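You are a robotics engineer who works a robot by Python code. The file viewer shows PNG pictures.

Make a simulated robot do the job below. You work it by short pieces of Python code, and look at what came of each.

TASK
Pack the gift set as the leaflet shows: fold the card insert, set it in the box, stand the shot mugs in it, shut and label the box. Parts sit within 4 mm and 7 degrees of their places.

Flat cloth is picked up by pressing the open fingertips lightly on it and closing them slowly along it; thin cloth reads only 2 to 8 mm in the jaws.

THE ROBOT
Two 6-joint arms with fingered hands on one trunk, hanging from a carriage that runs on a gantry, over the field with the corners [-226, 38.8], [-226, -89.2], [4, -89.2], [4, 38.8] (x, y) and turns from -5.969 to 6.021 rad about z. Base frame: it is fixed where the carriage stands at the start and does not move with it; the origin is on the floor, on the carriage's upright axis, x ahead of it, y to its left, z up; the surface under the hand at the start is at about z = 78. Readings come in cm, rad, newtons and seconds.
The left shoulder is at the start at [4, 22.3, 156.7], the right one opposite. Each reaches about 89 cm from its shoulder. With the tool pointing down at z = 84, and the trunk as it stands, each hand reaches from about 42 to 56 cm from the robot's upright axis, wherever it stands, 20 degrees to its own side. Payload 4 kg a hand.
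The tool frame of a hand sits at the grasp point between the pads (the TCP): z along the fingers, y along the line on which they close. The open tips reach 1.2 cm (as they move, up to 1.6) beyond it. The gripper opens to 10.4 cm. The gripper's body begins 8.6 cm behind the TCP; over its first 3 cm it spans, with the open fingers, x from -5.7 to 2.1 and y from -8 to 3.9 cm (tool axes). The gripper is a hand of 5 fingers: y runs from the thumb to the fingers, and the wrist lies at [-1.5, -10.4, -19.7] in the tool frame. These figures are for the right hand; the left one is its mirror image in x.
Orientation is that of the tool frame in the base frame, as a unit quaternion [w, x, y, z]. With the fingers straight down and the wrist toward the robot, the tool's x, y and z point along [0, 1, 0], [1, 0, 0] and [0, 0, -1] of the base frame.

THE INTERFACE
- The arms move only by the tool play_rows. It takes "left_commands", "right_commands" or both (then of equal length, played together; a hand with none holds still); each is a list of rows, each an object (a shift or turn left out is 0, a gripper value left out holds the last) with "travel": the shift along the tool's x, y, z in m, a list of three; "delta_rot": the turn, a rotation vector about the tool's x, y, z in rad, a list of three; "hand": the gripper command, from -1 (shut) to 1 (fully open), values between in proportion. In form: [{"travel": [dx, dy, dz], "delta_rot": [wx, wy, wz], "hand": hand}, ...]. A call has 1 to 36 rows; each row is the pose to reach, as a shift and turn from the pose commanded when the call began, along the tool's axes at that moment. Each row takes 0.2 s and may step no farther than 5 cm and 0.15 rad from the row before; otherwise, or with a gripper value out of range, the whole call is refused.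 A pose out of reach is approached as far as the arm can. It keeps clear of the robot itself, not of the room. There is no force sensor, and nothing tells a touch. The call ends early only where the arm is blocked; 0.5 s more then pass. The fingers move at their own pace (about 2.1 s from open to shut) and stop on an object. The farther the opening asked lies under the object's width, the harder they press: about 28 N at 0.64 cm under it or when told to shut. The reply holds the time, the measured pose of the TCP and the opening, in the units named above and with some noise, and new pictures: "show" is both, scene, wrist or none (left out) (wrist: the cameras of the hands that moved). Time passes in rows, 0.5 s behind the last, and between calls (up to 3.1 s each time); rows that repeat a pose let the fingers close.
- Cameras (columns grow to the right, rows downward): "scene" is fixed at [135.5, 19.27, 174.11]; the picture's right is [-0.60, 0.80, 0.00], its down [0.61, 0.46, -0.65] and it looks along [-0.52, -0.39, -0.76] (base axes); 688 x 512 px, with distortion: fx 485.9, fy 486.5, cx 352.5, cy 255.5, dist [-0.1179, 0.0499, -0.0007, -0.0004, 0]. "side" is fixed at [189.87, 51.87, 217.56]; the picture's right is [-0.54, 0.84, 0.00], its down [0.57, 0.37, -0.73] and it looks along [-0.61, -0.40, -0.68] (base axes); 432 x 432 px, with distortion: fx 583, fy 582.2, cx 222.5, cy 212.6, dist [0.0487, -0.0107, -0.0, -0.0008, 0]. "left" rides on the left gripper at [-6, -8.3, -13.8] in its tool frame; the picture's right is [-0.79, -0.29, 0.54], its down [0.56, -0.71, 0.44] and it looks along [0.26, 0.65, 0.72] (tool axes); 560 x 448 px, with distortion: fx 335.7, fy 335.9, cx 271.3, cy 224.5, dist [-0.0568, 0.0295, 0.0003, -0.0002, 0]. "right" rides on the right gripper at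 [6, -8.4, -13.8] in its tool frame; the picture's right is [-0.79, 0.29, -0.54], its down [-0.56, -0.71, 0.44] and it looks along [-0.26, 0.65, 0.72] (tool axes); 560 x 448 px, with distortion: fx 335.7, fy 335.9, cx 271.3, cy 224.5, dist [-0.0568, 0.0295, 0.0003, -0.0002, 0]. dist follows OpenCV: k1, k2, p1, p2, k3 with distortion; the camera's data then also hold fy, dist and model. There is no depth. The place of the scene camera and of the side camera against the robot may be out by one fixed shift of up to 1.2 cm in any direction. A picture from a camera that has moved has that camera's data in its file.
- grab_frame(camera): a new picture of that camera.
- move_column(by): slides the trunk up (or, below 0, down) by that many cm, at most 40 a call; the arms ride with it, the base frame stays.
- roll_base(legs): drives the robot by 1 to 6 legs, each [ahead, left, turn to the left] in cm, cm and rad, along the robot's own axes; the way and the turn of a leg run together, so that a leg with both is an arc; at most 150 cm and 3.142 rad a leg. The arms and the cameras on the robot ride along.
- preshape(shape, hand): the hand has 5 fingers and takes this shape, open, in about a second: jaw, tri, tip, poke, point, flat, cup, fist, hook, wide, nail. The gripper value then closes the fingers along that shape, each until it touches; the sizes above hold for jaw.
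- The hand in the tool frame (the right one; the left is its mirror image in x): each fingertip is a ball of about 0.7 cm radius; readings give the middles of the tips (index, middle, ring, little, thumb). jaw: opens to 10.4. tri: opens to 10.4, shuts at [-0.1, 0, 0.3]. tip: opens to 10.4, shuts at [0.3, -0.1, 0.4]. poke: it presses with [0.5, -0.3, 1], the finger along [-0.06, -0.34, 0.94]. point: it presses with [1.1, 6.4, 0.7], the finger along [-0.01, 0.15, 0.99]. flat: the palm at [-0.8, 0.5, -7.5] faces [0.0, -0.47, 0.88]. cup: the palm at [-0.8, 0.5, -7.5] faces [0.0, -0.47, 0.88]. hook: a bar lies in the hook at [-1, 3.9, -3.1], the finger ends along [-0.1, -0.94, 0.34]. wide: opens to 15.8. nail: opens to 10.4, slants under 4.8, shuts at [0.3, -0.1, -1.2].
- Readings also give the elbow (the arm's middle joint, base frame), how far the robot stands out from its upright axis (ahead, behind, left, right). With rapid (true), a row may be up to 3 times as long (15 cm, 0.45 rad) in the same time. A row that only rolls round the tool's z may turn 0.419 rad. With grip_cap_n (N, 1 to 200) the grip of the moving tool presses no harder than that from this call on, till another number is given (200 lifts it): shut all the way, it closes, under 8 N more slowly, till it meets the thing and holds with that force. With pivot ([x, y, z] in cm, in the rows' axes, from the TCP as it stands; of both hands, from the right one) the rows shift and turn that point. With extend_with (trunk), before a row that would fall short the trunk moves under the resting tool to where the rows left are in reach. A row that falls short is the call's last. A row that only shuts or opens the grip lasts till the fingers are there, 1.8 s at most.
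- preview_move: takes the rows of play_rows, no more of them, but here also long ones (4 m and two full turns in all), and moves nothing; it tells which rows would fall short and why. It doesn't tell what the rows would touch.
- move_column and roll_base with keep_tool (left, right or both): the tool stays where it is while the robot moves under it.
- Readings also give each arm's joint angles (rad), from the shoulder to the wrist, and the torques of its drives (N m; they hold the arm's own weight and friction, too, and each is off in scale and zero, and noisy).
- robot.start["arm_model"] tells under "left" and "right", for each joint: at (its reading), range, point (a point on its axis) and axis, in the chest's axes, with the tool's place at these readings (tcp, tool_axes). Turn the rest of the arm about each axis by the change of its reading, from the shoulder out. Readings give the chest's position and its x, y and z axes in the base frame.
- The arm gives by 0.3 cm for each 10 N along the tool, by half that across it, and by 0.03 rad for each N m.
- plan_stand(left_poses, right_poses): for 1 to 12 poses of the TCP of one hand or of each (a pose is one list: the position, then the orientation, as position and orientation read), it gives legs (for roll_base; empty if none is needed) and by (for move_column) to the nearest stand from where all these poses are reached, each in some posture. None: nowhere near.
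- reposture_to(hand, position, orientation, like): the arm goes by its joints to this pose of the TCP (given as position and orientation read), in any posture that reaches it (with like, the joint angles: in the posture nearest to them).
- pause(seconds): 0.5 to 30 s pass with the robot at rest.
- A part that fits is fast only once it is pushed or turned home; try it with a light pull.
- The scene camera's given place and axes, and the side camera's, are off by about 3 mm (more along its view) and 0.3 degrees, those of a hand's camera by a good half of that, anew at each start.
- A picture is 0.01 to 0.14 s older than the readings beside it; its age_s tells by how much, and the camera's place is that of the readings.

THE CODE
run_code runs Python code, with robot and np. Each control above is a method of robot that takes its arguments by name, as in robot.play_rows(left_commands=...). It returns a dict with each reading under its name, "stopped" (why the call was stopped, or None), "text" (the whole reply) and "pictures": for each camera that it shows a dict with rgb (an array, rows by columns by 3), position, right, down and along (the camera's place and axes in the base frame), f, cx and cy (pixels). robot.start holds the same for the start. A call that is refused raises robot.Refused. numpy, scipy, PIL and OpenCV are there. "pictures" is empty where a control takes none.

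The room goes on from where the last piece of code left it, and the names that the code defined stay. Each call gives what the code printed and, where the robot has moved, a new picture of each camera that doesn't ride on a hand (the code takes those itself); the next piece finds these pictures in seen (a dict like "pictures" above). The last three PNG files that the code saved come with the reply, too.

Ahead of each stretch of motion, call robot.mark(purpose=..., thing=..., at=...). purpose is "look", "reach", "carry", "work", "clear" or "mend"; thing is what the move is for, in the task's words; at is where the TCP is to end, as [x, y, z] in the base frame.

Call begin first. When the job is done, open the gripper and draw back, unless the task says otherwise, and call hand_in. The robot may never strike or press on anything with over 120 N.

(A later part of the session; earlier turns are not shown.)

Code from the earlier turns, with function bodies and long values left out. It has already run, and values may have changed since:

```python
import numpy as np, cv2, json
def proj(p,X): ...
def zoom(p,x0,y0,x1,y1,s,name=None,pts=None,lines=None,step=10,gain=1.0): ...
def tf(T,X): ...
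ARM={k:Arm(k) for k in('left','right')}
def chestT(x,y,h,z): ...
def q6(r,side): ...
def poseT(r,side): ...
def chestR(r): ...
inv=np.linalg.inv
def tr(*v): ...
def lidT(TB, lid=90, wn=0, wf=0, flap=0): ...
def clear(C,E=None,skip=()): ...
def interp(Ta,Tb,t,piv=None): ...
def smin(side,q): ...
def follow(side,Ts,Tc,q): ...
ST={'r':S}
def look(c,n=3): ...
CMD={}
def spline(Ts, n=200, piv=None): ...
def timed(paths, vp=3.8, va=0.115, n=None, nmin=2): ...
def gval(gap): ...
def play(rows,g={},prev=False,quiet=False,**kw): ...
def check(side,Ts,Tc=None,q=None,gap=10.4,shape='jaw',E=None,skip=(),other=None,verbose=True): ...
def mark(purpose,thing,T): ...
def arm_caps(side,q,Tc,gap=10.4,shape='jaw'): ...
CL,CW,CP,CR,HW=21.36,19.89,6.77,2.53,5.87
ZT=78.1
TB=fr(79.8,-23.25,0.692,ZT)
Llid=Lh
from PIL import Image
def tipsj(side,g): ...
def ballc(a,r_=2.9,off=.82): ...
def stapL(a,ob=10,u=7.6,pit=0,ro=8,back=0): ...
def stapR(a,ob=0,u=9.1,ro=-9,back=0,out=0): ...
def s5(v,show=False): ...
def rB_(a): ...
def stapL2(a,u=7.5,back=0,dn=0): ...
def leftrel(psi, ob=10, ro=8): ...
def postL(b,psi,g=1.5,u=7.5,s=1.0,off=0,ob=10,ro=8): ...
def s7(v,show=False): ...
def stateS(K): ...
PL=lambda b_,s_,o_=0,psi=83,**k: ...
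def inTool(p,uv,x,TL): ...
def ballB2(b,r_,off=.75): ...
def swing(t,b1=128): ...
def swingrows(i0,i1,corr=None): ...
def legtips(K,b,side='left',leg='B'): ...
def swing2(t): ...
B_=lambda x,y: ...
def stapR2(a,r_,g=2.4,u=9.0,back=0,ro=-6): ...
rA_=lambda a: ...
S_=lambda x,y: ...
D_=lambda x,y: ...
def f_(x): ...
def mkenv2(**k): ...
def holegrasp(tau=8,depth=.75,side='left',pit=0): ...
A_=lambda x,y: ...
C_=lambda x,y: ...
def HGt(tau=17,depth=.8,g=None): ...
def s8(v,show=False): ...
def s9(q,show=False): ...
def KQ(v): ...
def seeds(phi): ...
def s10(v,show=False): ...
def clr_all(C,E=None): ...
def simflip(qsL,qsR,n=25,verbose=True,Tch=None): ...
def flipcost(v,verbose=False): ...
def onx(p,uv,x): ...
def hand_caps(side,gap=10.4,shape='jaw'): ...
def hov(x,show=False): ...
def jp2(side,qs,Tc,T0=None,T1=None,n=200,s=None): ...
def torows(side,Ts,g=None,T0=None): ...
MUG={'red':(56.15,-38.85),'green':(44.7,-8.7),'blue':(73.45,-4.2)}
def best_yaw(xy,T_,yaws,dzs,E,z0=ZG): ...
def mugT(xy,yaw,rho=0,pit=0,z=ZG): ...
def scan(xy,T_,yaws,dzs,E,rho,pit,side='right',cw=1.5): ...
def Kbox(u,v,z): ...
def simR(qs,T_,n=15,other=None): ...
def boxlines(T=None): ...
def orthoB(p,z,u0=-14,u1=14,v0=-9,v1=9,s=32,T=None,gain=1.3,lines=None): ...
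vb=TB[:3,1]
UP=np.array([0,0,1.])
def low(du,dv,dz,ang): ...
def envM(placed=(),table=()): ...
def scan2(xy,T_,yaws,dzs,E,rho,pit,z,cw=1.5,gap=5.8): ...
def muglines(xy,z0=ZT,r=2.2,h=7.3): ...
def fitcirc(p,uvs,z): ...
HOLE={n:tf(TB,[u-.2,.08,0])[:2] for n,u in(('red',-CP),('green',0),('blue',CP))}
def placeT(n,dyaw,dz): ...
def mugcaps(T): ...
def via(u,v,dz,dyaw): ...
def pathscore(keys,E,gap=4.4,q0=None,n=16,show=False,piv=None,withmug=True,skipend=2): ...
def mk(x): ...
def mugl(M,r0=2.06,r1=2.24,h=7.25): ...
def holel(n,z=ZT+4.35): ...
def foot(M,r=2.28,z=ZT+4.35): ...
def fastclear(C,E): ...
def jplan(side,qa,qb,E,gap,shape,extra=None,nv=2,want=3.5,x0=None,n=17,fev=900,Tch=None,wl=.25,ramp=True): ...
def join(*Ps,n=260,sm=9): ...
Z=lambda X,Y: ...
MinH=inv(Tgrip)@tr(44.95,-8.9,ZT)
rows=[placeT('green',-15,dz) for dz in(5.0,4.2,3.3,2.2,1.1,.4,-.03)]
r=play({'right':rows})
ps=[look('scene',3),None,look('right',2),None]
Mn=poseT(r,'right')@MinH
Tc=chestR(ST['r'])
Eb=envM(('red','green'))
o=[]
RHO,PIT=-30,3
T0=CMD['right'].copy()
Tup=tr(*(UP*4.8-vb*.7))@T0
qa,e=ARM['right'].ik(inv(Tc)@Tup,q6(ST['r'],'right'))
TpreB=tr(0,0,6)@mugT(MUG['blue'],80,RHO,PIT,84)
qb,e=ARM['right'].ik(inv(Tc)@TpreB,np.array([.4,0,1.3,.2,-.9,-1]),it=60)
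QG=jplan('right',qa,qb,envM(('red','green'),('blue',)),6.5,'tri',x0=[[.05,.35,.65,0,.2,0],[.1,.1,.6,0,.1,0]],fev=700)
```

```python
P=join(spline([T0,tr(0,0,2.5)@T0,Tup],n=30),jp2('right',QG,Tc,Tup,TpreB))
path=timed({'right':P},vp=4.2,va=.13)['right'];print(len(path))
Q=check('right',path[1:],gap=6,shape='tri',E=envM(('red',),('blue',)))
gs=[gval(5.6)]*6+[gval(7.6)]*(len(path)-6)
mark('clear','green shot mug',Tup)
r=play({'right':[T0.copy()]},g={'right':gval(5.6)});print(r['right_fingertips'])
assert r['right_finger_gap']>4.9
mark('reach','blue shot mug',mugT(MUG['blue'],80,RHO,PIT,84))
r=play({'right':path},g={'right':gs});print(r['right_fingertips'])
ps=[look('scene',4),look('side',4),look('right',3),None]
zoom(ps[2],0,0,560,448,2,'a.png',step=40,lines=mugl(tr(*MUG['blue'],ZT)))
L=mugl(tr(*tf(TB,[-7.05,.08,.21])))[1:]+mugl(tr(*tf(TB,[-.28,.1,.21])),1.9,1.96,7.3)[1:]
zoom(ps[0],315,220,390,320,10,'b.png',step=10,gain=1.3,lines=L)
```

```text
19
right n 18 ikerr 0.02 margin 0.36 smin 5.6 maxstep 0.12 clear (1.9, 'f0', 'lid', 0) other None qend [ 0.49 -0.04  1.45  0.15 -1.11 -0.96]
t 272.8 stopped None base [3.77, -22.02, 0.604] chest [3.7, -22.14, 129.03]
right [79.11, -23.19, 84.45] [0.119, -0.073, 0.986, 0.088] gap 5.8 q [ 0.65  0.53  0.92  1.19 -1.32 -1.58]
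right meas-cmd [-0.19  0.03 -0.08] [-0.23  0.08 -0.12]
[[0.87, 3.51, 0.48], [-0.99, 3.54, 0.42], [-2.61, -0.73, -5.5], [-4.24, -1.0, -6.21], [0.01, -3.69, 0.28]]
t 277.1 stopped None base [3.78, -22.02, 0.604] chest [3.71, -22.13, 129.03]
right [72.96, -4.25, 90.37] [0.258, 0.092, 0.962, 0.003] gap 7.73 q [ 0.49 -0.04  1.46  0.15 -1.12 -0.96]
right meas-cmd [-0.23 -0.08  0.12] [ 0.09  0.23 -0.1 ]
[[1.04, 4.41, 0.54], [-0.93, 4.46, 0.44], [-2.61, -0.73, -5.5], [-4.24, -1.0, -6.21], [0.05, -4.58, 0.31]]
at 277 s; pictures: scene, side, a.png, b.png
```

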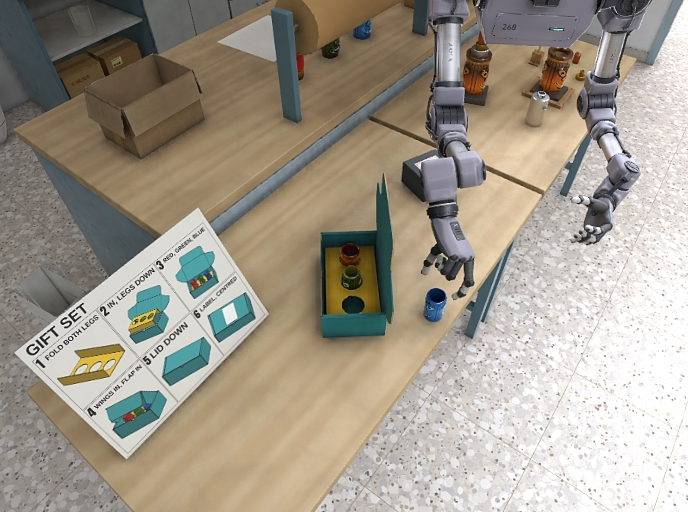

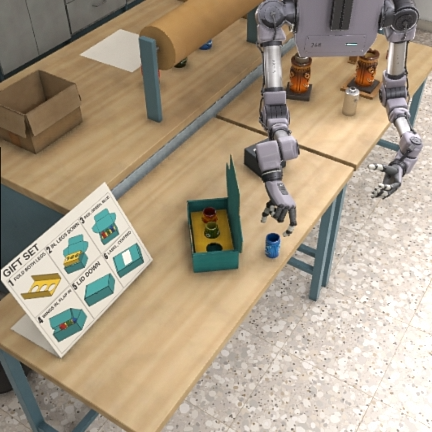

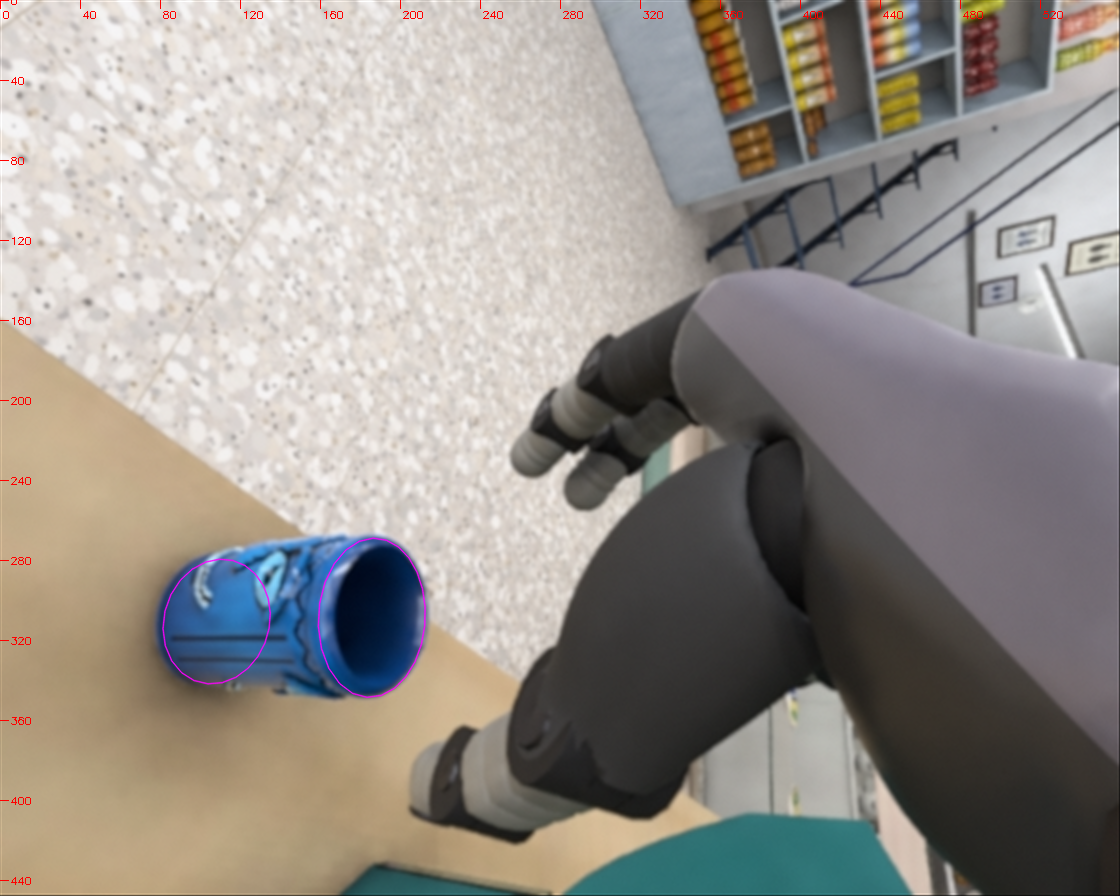

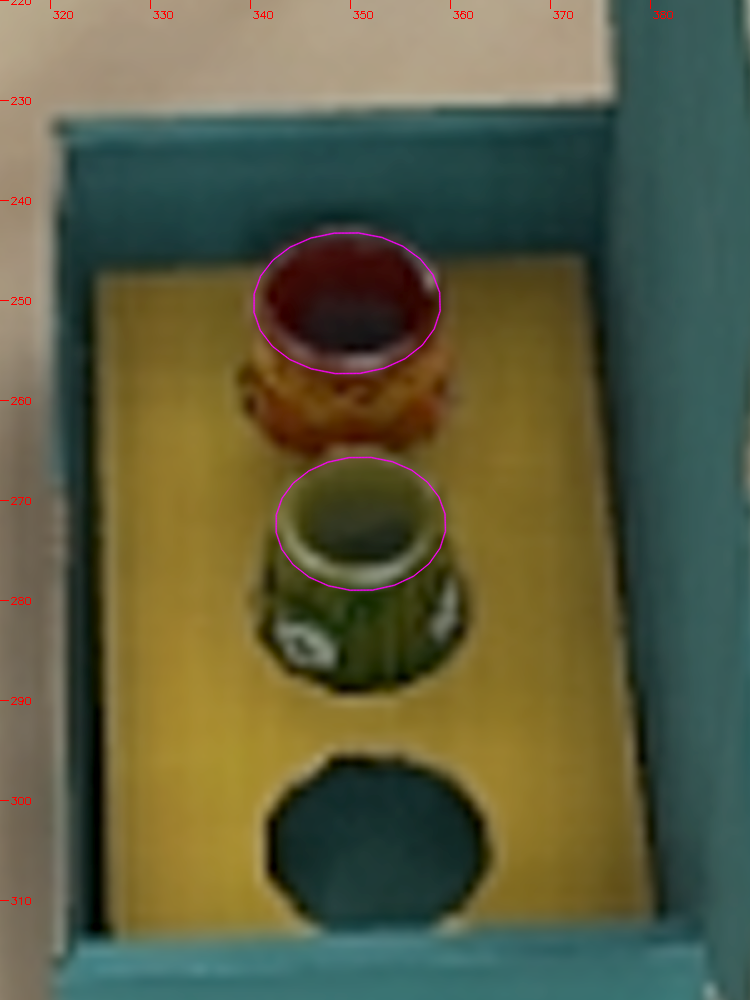

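```python
zoom(ps[2],70,255,225,365,7,'a.png',step=10,gain=1.3)
zoom(ps[0],415,280,455,330,16,'b.png',step=10,lines=mugl(tr(*MUG['blue'],ZT)),gain=1.3)
```

```text
at 277 s; pictures: a.png, b.png
```

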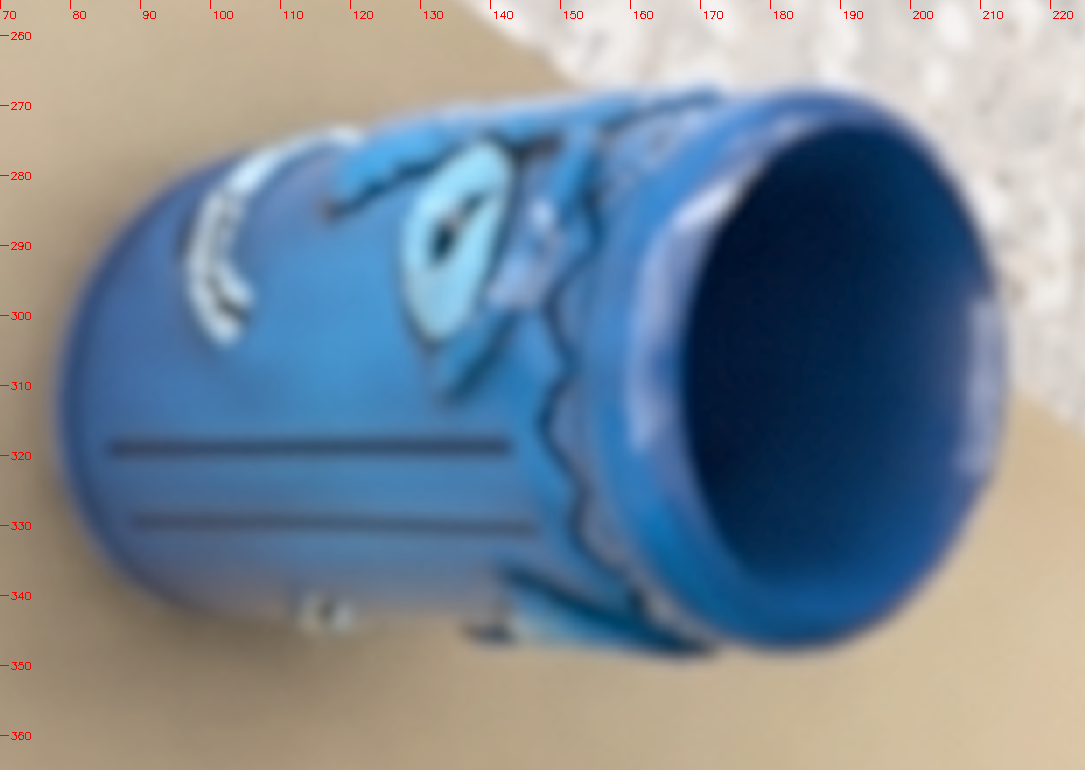

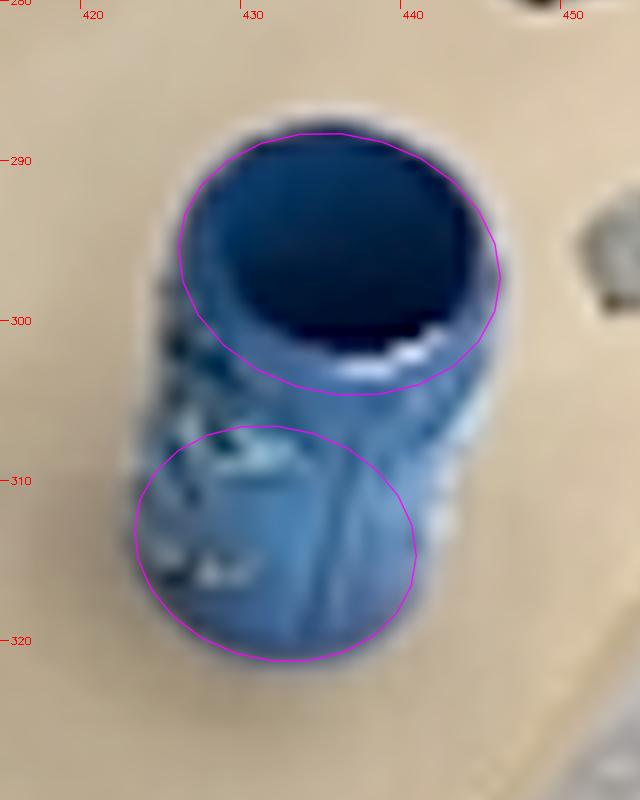

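```python
Z=lambda X,Y:(70+X/7,255+Y/7)
rim=[Z(815,88),Z(1006,350),Z(785,653),Z(600,370),Z(950,175),Z(930,590),Z(665,170),Z(650,570)]
for z in(85.1,85.35,85.6):print(z,fitcirc(ps[2],rim,z))
bot=[Z(57,410),Z(85,265),Z(90,530),Z(170,605),Z(170,180)]
print(fitcirc(ps[2],bot,78.3))
c=(fitcirc(ps[2],rim,85.3)[0][:2]+fitcirc(ps[2],bot,78.3)[0][:2])/2;print(c);assert np.linalg.norm(c-MUG['blue'])<.5
MUG['blue']=tuple(c)
Tg=mugT(MUG['blue'],80,RHO,PIT,84.1)@tr(0,.15,0)
path=timed({'right':spline([CMD['right'],tr(0,0,2.5)@Tg,Tg])},vp=2.0)['right'];print(len(path))
Q=check('right',path,gap=7,shape='tri',E=envM())
gs=[gval(g_) for g_ in np.linspace(7.6,6.1,len(path))]
r=play({'right':path},g={'right':gs});print(r['right_fingertips'])
r=play({'right':[CMD['right'].copy()]},g={'right':-1.0},grip_cap_n=10);print(r['right_fingertips'])
ps=[look('scene',3),None,look('right',2),None];L=mugl(tr(*MUG['blue'],ZT),2.15,2.24,7.25)
zoom(ps[2],130,210,330,410,5,'a.png',step=20,lines=L,gain=1.3);zoom(ps[0],405,260,475,330,12,'b.png',step=10,lines=L,gain=1.3)
```

```text
85.1 (array([73.64, -4.09,  2.39]), array([-0.06,  0.09, -0.09,  0.06, -0.04,  0.01,  0.02,  0.01]))
85.35 (array([73.39, -4.2 ,  2.34]), array([-0.06,  0.09, -0.09,  0.06, -0.04,  0.01,  0.02,  0.01]))
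85.6 (array([73.13, -4.31,  2.3 ]), array([-0.06,  0.08, -0.09,  0.06, -0.04,  0.01,  0.02,  0.01]))
(array([73.39, -4.12,  2.25]), array([-0.02,  0.05, -0.01,  0.01, -0.02]))
[73.41 -4.15]
4
right n 4 ikerr 0.02 margin 0.36 smin 9.1 maxstep 0.06 clear (5.0, 'f0', 'table', 3) other None qend [ 0.47 -0.04  1.3   0.17 -0.94 -0.99]
t 278.3 stopped None base [3.77, -22.02, 0.604] chest [3.7, -22.14, 129.03]
right [73.09, -3.96, 84.23] [0.258, 0.092, 0.962, 0.003] gap 6.19 q [ 0.47 -0.04  1.3   0.17 -0.94 -0.99]
right meas-cmd [-0.09  0.01 -0.13] [ 0.09  0.23 -0.1 ]
[[0.92, 3.87, 0.36], [-1.03, 3.84, 0.44], [-2.61, -0.73, -5.5], [-4.24, -1.0, -6.21], [0.01, -3.79, 0.29]]
t 280.0 stopped None base [3.77, -22.02, 0.604] chest [3.7, -22.14, 129.03]
right [73.1, -3.97, 84.25] [0.258, 0.091, 0.962, 0.003] gap 3.91 q [ 0.47 -0.04  1.3   0.17 -0.94 -0.99]
right meas-cmd [-0.08  0.   -0.11] [0.06 0.23 0.01]
[[0.74, 2.18, 0.35], [-1.02, 2.38, 0.41], [-2.5, -0.74, -5.72], [-4.17, -0.96, -6.3], [-0.05, -3.43, 0.33]]
at 280 s; pictures: scene, side, a.png, b.png
```

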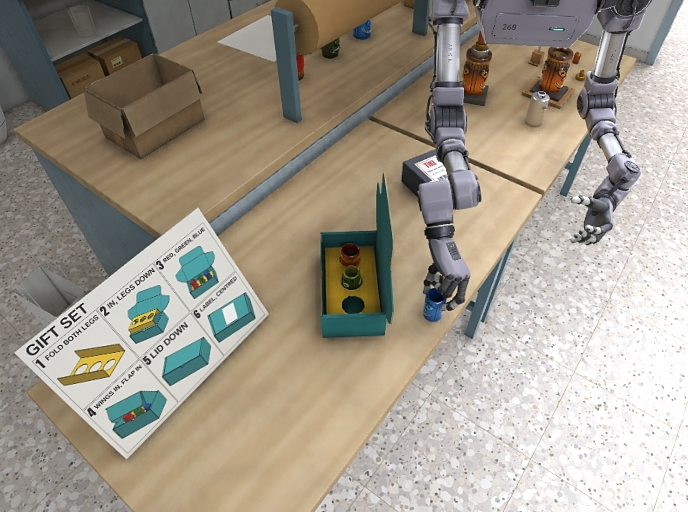

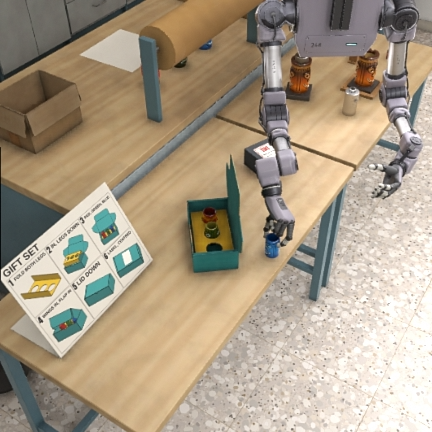

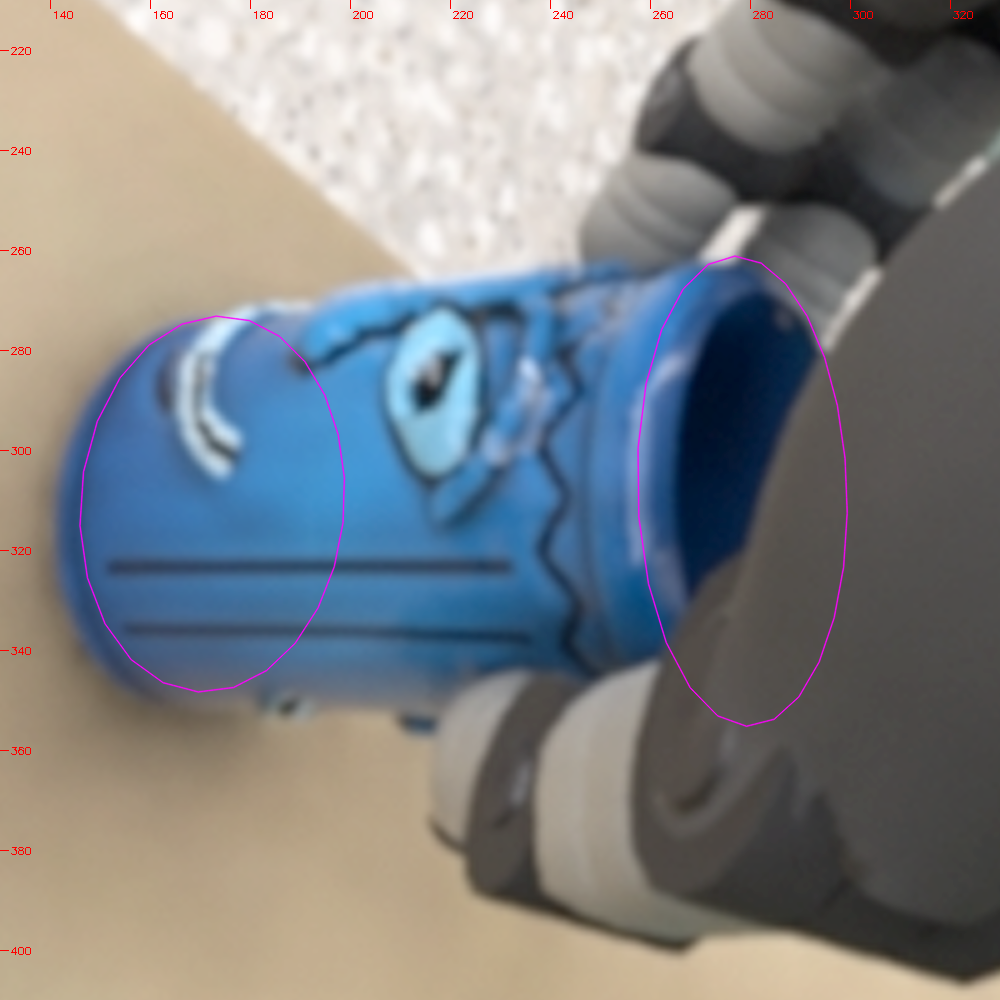

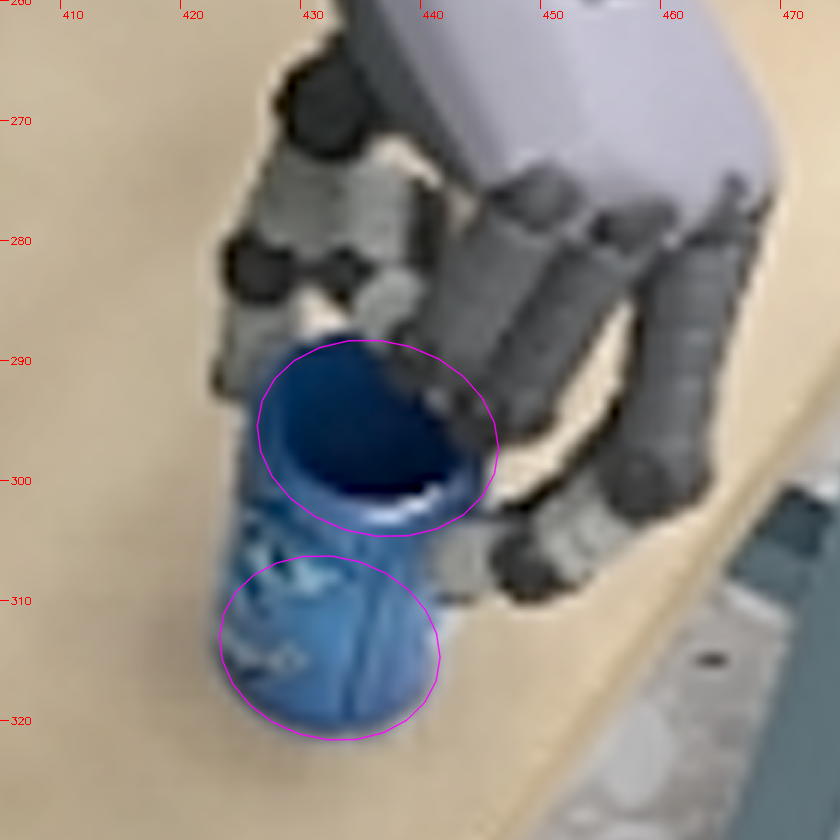

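```python
Z=lambda X,Y:(130+X/5,210+Y/5)
fb=fitcirc(ps[2],[Z(57,530),Z(82,400),Z(85,635),Z(160,702),Z(170,322)],78.3);print(fb)
Tgrip=poseT(ST['r'],'right');MinH=inv(Tgrip)@tr(*fb[0][:2],ZT)
HOLE['blue']=tf(TB,[-7.2+2*CP,.03,0])[:2]
T0=CMD['right'].copy();Ta=tr(0,0,4)@T0;Tb=tr(*(-vb*1.0))@placeT('blue',22,10);Tend=placeT('blue',22,5.6)
qa,e=ARM['right'].ik(inv(Tc)@Ta,q6(ST['r'],'right'));qb,e2=ARM['right'].ik(inv(Tc)@Tb,np.array([.8,.45,1.,1.1,-1.2,-1.6]),it=60);print(qa,qb,e,e2)
QG=jplan('right',qa,qb,envM(('red','green')),4.2,'tri',extra=mugcaps,x0=[[.08,.1,.65,0,.05,0],[.03,.22,.55,-.1,.12,0]],fev=700)
```

```text
(array([73.24, -4.28,  2.2 ]), array([-0.01,  0.04, -0.02,  0.02, -0.02]))
[ 0.48 -0.04  1.4   0.15 -1.06 -0.97] [ 0.75  0.48  1.09  0.99 -1.29 -1.56] 0.0010120543709733133 0.0025312950147115777
cost 6.574196710176267 [ 0.02  0.09  0.58 -0.01  0.04  0.    0.02  0.2   0.53 -0.11  0.11  0.  ]
[ 7. 19. 10.] [ 0.5 -0.   1.4  0.2 -1.1 -1. ] 9.7 (3.9, 'mug', 'table')
[ 9. 17. 18.] [ 0.5  0.   1.5  0.2 -1.1 -1. ] 9.7 (4.9, 'wristB', 'flap')
[ 9. 15. 25.] [ 0.5  0.1  1.7  0.3 -1.1 -1. ] 9.6 (5.3, 'mug', 'flap')
[ 9. 14. 31.] [ 0.5  0.1  1.8  0.3 -1.1 -1.1] 9.4 (3.8, 'mug', 'flap')
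[ 9. 13. 35.] [ 0.6  0.2  1.8  0.4 -1.1 -1.1] 9.2 (3.5, 'mug', 'flap')
[ 8. 12. 38.] [ 0.6  0.2  1.9  0.4 -1.1 -1.2] 9.0 (4.8, 'mug', 'flap')
[ 8. 10. 40.] [ 0.6  0.3  1.9  0.4 -1.1 -1.2] 8.8 (5.5, 'mug', 'flap')
[ 8.  7. 41.] [ 0.6  0.3  1.9  0.5 -1.1 -1.2] 8.8 (6.6, 'mug', 'flap')
[ 8.  4. 42.] [ 0.6  0.4  1.8  0.5 -1.1 -1.3] 8.7 (8.4, 'mug', 'flap')
[ 7.  1. 42.] [ 0.7  0.5  1.8  0.5 -1.1 -1.3] 8.7 (10.4, 'mug', 'flap')
[ 7. -1. 42.] [ 0.7  0.5  1.8  0.6 -1.1 -1.3] 8.8 (11.6, 'mug', 'flap')
[ 8. -2. 41.] [ 0.7  0.5  1.7  0.6 -1.1 -1.4] 8.8 (11.2, 'mug', 'flap')
[ 9. -2. 38.] [ 0.7  0.5  1.6  0.7 -1.1 -1.4] 9.0 (9.4, 'f0', 'flap')
[ 9. -2. 34.] [ 0.7  0.5  1.5  0.7 -1.2 -1.4] 9.2 (6.1, 'f0', 'flap')
[ 9. -3. 28.] [ 0.7  0.5  1.4  0.8 -1.2 -1.5] 9.2 (3.1, 'f0', 'flap')
[ 8. -2. 22.] [ 0.7  0.5  1.2  0.9 -1.2 -1.5] 8.2 (2.2, 'palm', 'flap')
[ 6. -1. 16.] [ 0.7  0.5  1.1  1.  -1.3 -1.6] 6.7 (1.6, 'f0', 'lid')
rows 19.268889881856257
at 280 s; pictures: none, as the robot has not moved
```

```python
QG[2,2]-=.04
P=join(spline([T0,Ta],n=10),jp2('right',QG,Tc,Ta,Tb),spline([Tb,tr(*(-vb*.3))@placeT('blue',22,8),Tend],n=30))
path=timed({'right':P},vp=3.8,va=.12)['right'];path=[interp(T0,path[0],.45)]+path;print(len(path),min(clear(mugcaps(T),envM(('red','green')))[0] for T in path[2:-3]))
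Q=check('right',path,gap=4.2,shape='tri',E=envM(('red','green')))
mark('carry','blue shot mug',placeT('blue',22,0))
r=play({'right':path});print(r['right_fingertips'])
ps=[look('scene',4),None,look('right',3),None];Mn=poseT(r,'right')@MinH;print(tf(inv(TB),Mn[:3,3]))
L=mugl(Mn,2.2,2.26,7.25)+holel('blue')
zoom(ps[2],60,200,330,420,4,'a.png',step=20,lines=L,gain=1.5);zoom(ps[0],315,235,395,330,10,'b.png',step=10,lines=L,gain=1.3)
Image.fromarray(orthoB(ps[2],4.35,0,14,-8,8,s=55,gain=1.7,lines=foot(Mn)+holel('blue'))).save('c.png')
```

```text
24 (3.3, 'mug', 'flap')
right n 24 ikerr 0.02 margin 0.36 smin 6.2 maxstep 0.11 clear (0.6, 'f0', 'lid', 23) other None qend [ 0.72  0.45  1.01  0.99 -1.21 -1.63]
t 285.2 stopped None base [3.77, -22.02, 0.604] chest [3.7, -22.14, 129.03]
right [84.37, -18.95, 89.87] [0.251, -0.091, 0.962, 0.054] gap 3.7 q [ 0.72  0.45  1.01  0.99 -1.21 -1.63]
right meas-cmd [-0.05 -0.01 -0.19] [ 0.27  0.23 -0.3 ]
[[0.69, 2.11, 0.34], [-1.02, 2.17, 0.37], [-2.64, -0.47, -6.52], [-4.35, -0.67, -7.14], [-0.05, -3.43, 0.33]]
[6.3  0.09 5.62]
at 285 s; pictures: scene, side, a.png, b.png, c.png
```

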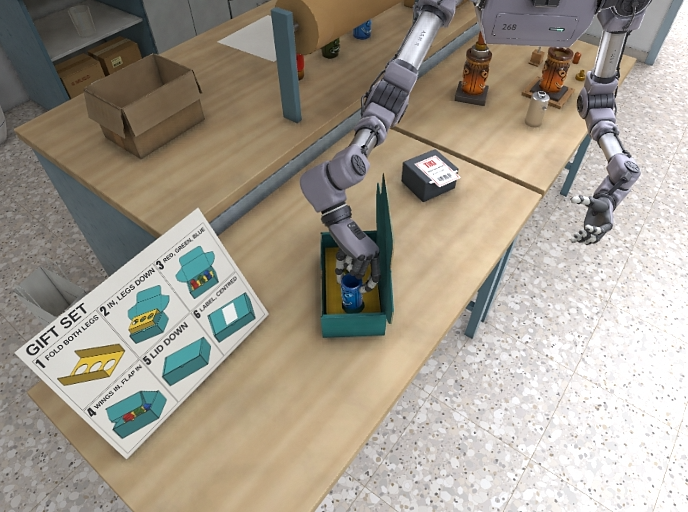

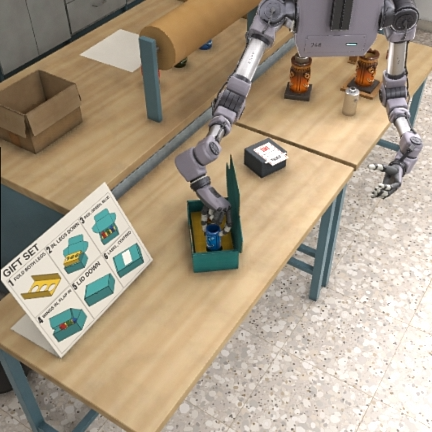

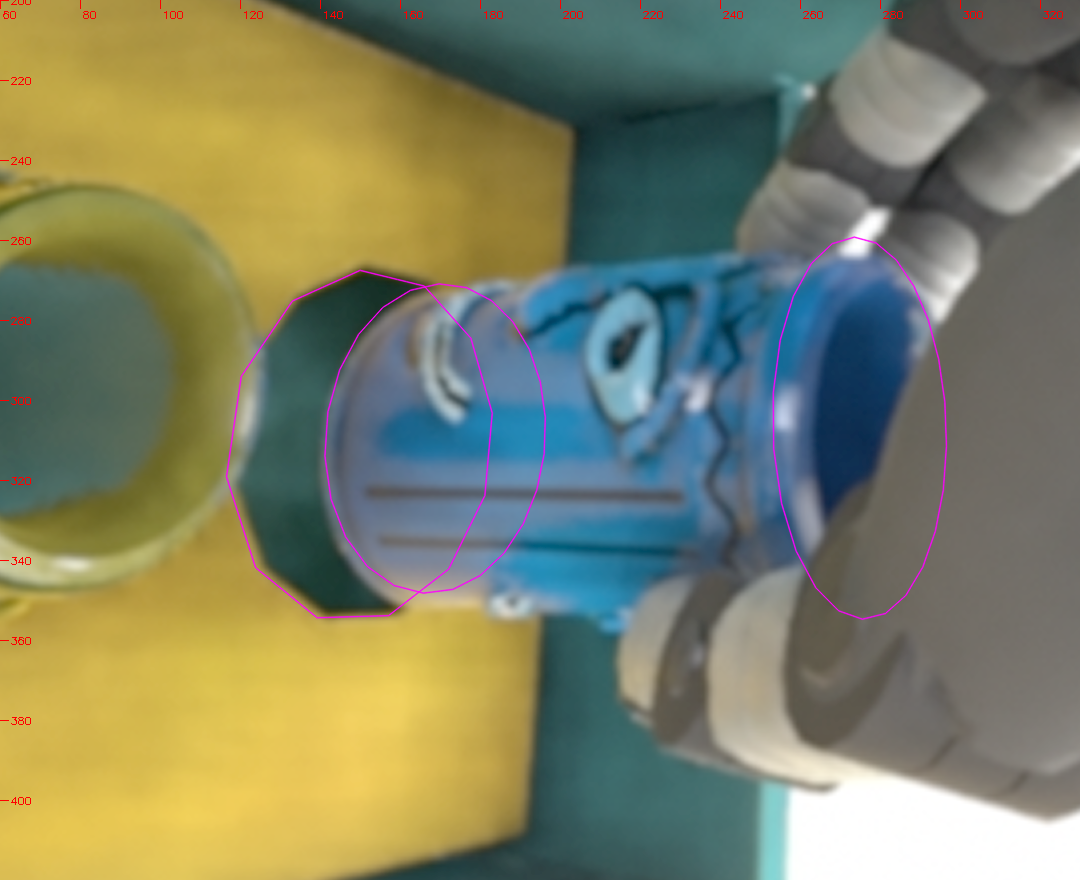

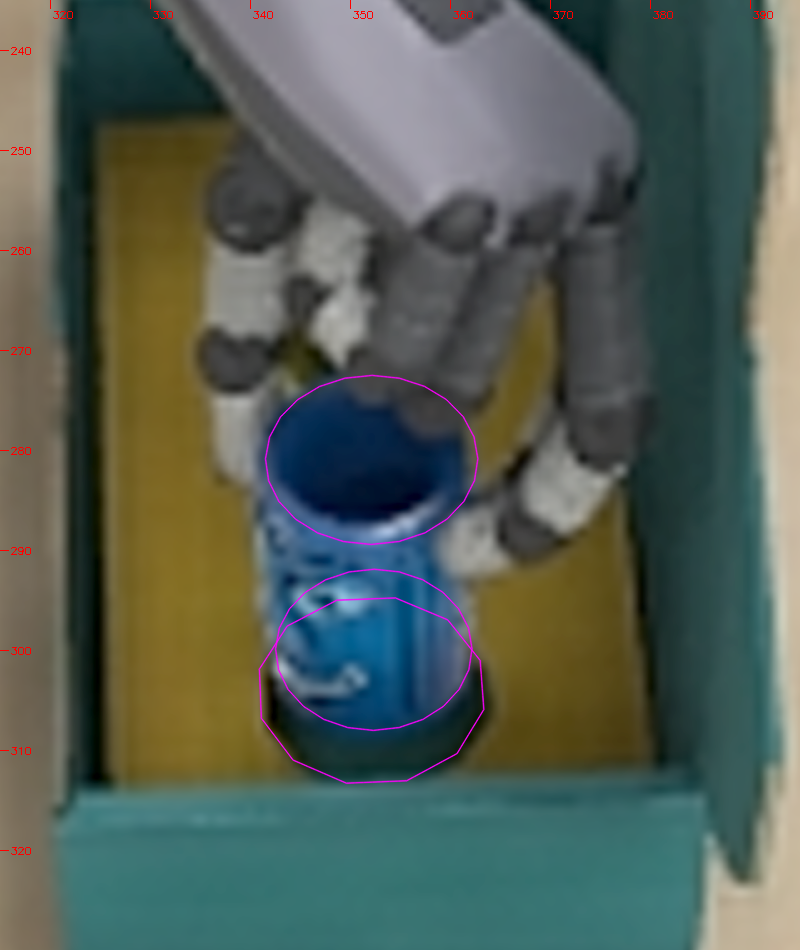

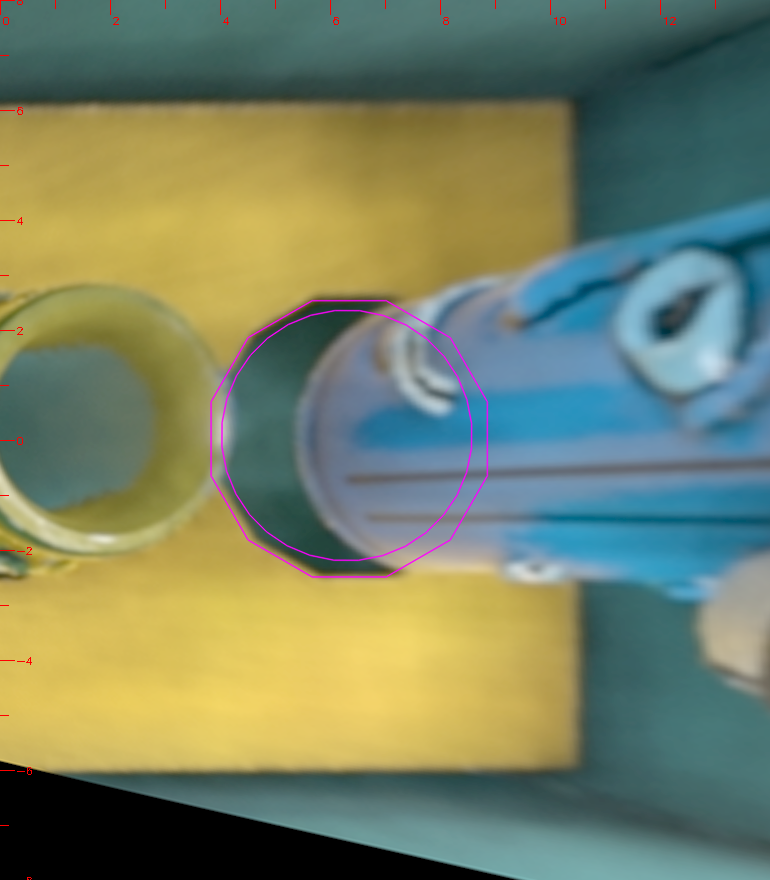

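```python
HOLE['blue']=tf(TB,[-7.12+2*CP,.17,0])[:2]
rows=[tr(*(vb*dv))@placeT('blue',22,dz) for dz,dv in((5.1,0),(4.4,0),(3.6,.02),(2.8,.04),(2.0,.06),(1.2,.08),(.55,.08),(.2,.08))]
r=play({'right':rows});print(r['right_fingertips'])
ps=[look('scene',3),None,look('right',2),None];Mn=poseT(r,'right')@MinH;print(tf(inv(TB),Mn[:3,3]))
zoom(ps[2],60,150,340,440,3.5,'a.png',step=20,lines=mugl(Mn,2.2,2.26,7.25),gain=1.5);zoom(ps[0],315,235,395,330,10,'b.png',step=10,gain=1.3,lines=mugl(tr(*tf(TB,[6.5,.12,.21])))[1:])
```

```text
t 287.2 stopped None base [3.77, -22.02, 0.604] chest [3.7, -22.14, 129.03]
right [84.21, -18.81, 84.67] [0.251, -0.091, 0.962, 0.053] gap 3.7 q [ 0.75  0.42  0.81  1.02 -1.11 -1.78]
right meas-cmd [-0.13 -0.09  0.01] [ 0.16  0.22 -0.33]
[[0.69, 2.11, 0.34], [-1.02, 2.17, 0.37], [-2.64, -0.47, -6.52], [-4.35, -0.67, -7.14], [-0.05, -3.43, 0.33]]
[6.26 0.29 0.42]
at 287 s; pictures: scene, side, a.png, b.png
```

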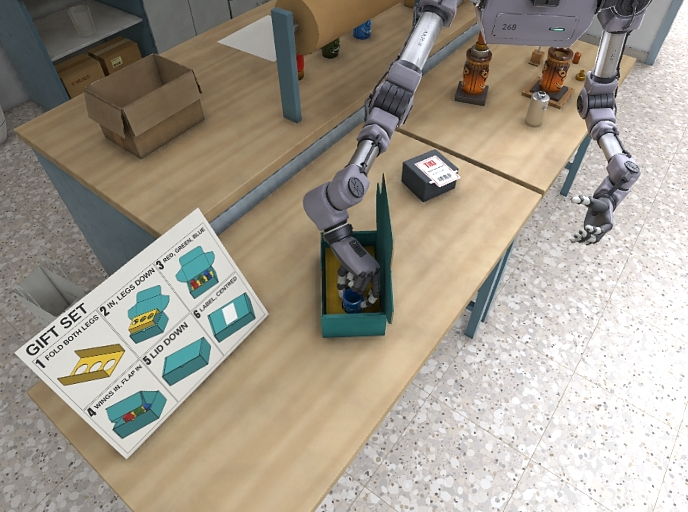

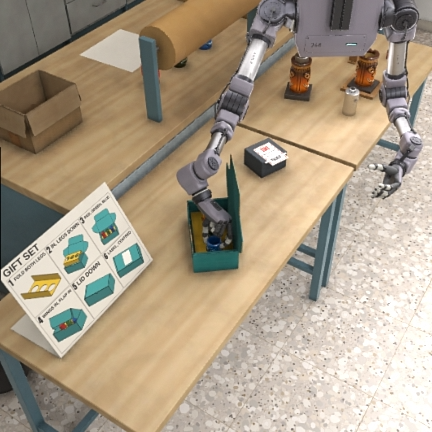

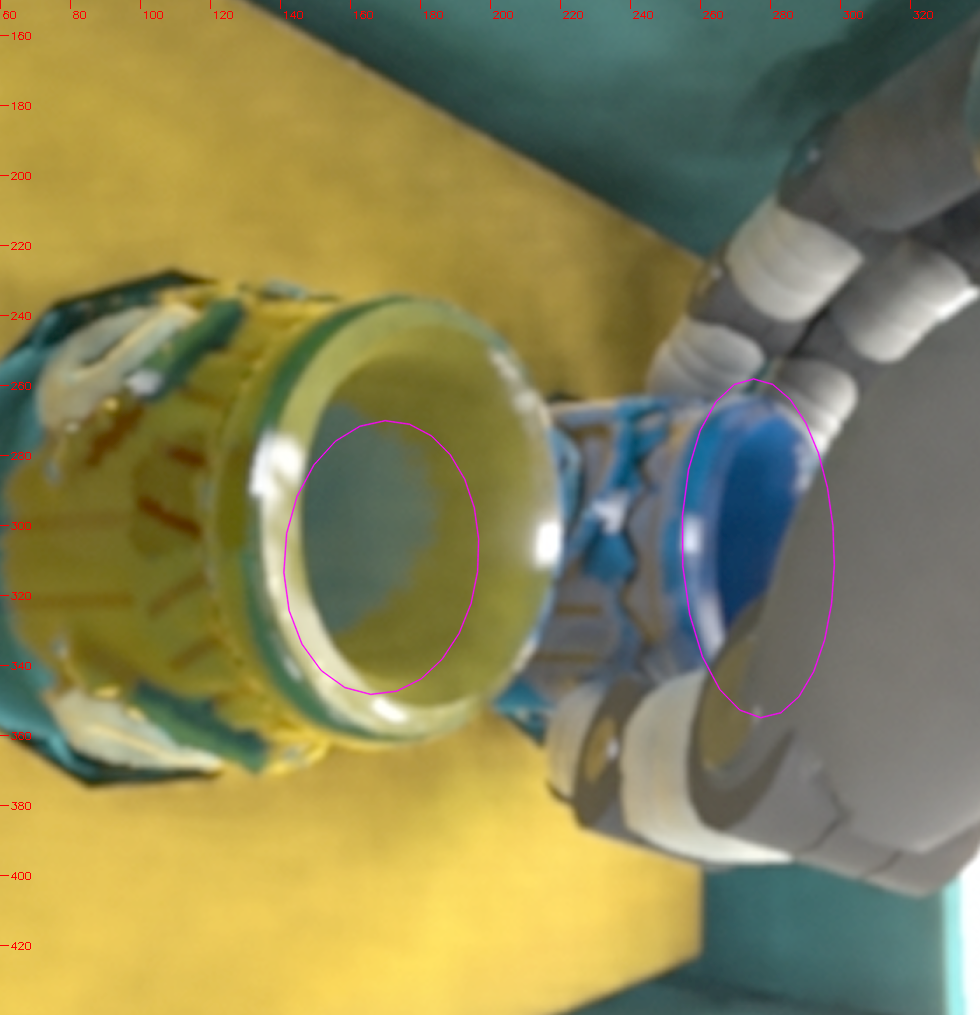

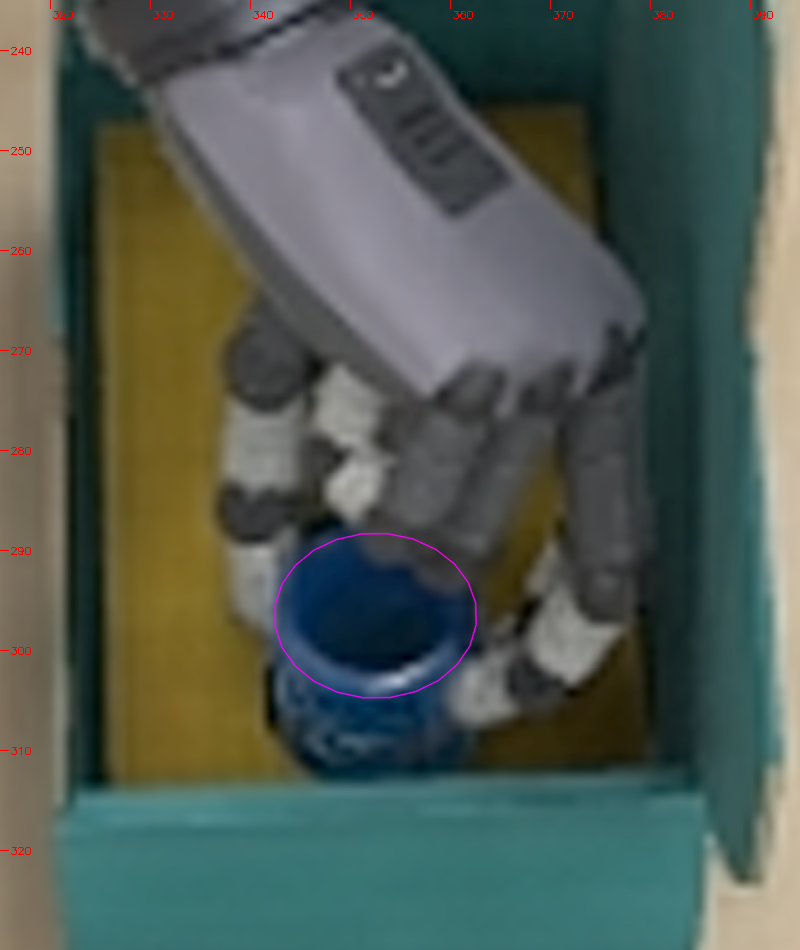

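```python
def orthoL(p,Tl,u0,u1,h0,h1,s=32,gain=1.3):
    U,H=np.meshgrid(np.arange(u0,u1,1/s),np.arange(h1,h0,-1/s));P=tf(Tl,np.c_[U.ravel(),np.zeros(U.size),H.ravel()])
    uv=proj(p,P).reshape(*U.shape,2).astype(np.float32);im=cv2.remap(p['rgb'],uv[...,0],uv[...,1],cv2.INTER_CUBIC)
    im=np.ascontiguousarray((255*(im/255.)**(1/gain)).astype(np.uint8))
    for u in range(int(np.ceil(u0)),int(u1)+1):
        X=int((u-u0)*s);cv2.line(im,(X,0),(X,8),(255,0,0),1)
        if u%2==0:cv2.putText(im,str(u),(X+2,20),0,.35,(255,0,0),1)
    for h in range(int(np.ceil(h0)),int(h1)+1):
        Y=int((h1-h)*s);cv2.line(im,(0,Y),(8,Y),(255,0,0),1)
        if h%2==0:cv2.putText(im,str(h),(12,Y+4),0,.35,(255,0,0),1)
    return im
Image.fromarray(orthoL(Llid,lidT(TB)[0],-21,21,-4,23,s=30)).save('a.png')
print(hand_caps('left',10.4,'jaw'))
```

```text
[(array([-1.3,  2.6, -9.3]), array([-1.2,  5.5, -4.5]), 1.0, 'f0'), (array([-1.2,  5.5, -4.5]), array([-1.1,  5.8,  0.3]), 0.75, 'f0'), (array([ 0.8,  2.8, -9.4]), array([ 0.9 ,  5.65, -4.5 ]), 1.0, 'f1'), (array([ 0.9 ,  5.65, -4.5 ]), array([1. , 5.9, 0.4]), 0.75, 'f1'), (array([ 2.9,  2.5, -9.5]), array([ 3.  ,  5.5 , -4.75]), 1.0, 'f2'), (array([ 3.  ,  5.5 , -4.75]), array([3.1, 5.9, 0. ]), 0.75, 'f2'), (array([ 4.8,  2. , -9.8]), array([ 5.15,  5.05, -5.8 ]), 1.0, 'f3'), (array([ 5.15,  5.05, -5.8 ]), array([ 5.5,  5.5, -1.8]), 0.75, 'f3'), (array([ -0.6,  -3.6, -11.5]), array([-0.3, -5.4, -5. ]), 1.6, 'th'), (array([-0.3, -5.4, -5. ]), array([-0. , -6. ,  0.2]), 0.85, 'th'), (array([ -0.3,   1.6, -10. ]), array([  0.36,  -5.  , -13.  ]), 2.2, 'palm'), (array([  1.6,   1.6, -10. ]), array([  1.5,  -5. , -13. ]), 2.2, 'palm'), (array([  3.6,   1.6, -10. ]), array([  2.7,  -5. , -13. ]), 2.2, 'palm'), (array([  1.5,  -6.3, -14.2]), array([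  1.5,  -7.1, -15.3]), 3.6, 'flange'), (array([ -6. ,  -8.6, -14.2]), array([ -1,  -7, -15]), 0.6, 'cam'), (array([ -6.2,  -8.9, -14.3]), array([ -6.5,  -9.5, -15. ]), 1.6, 'cam')]
at 287 s; pictures: a.png
```

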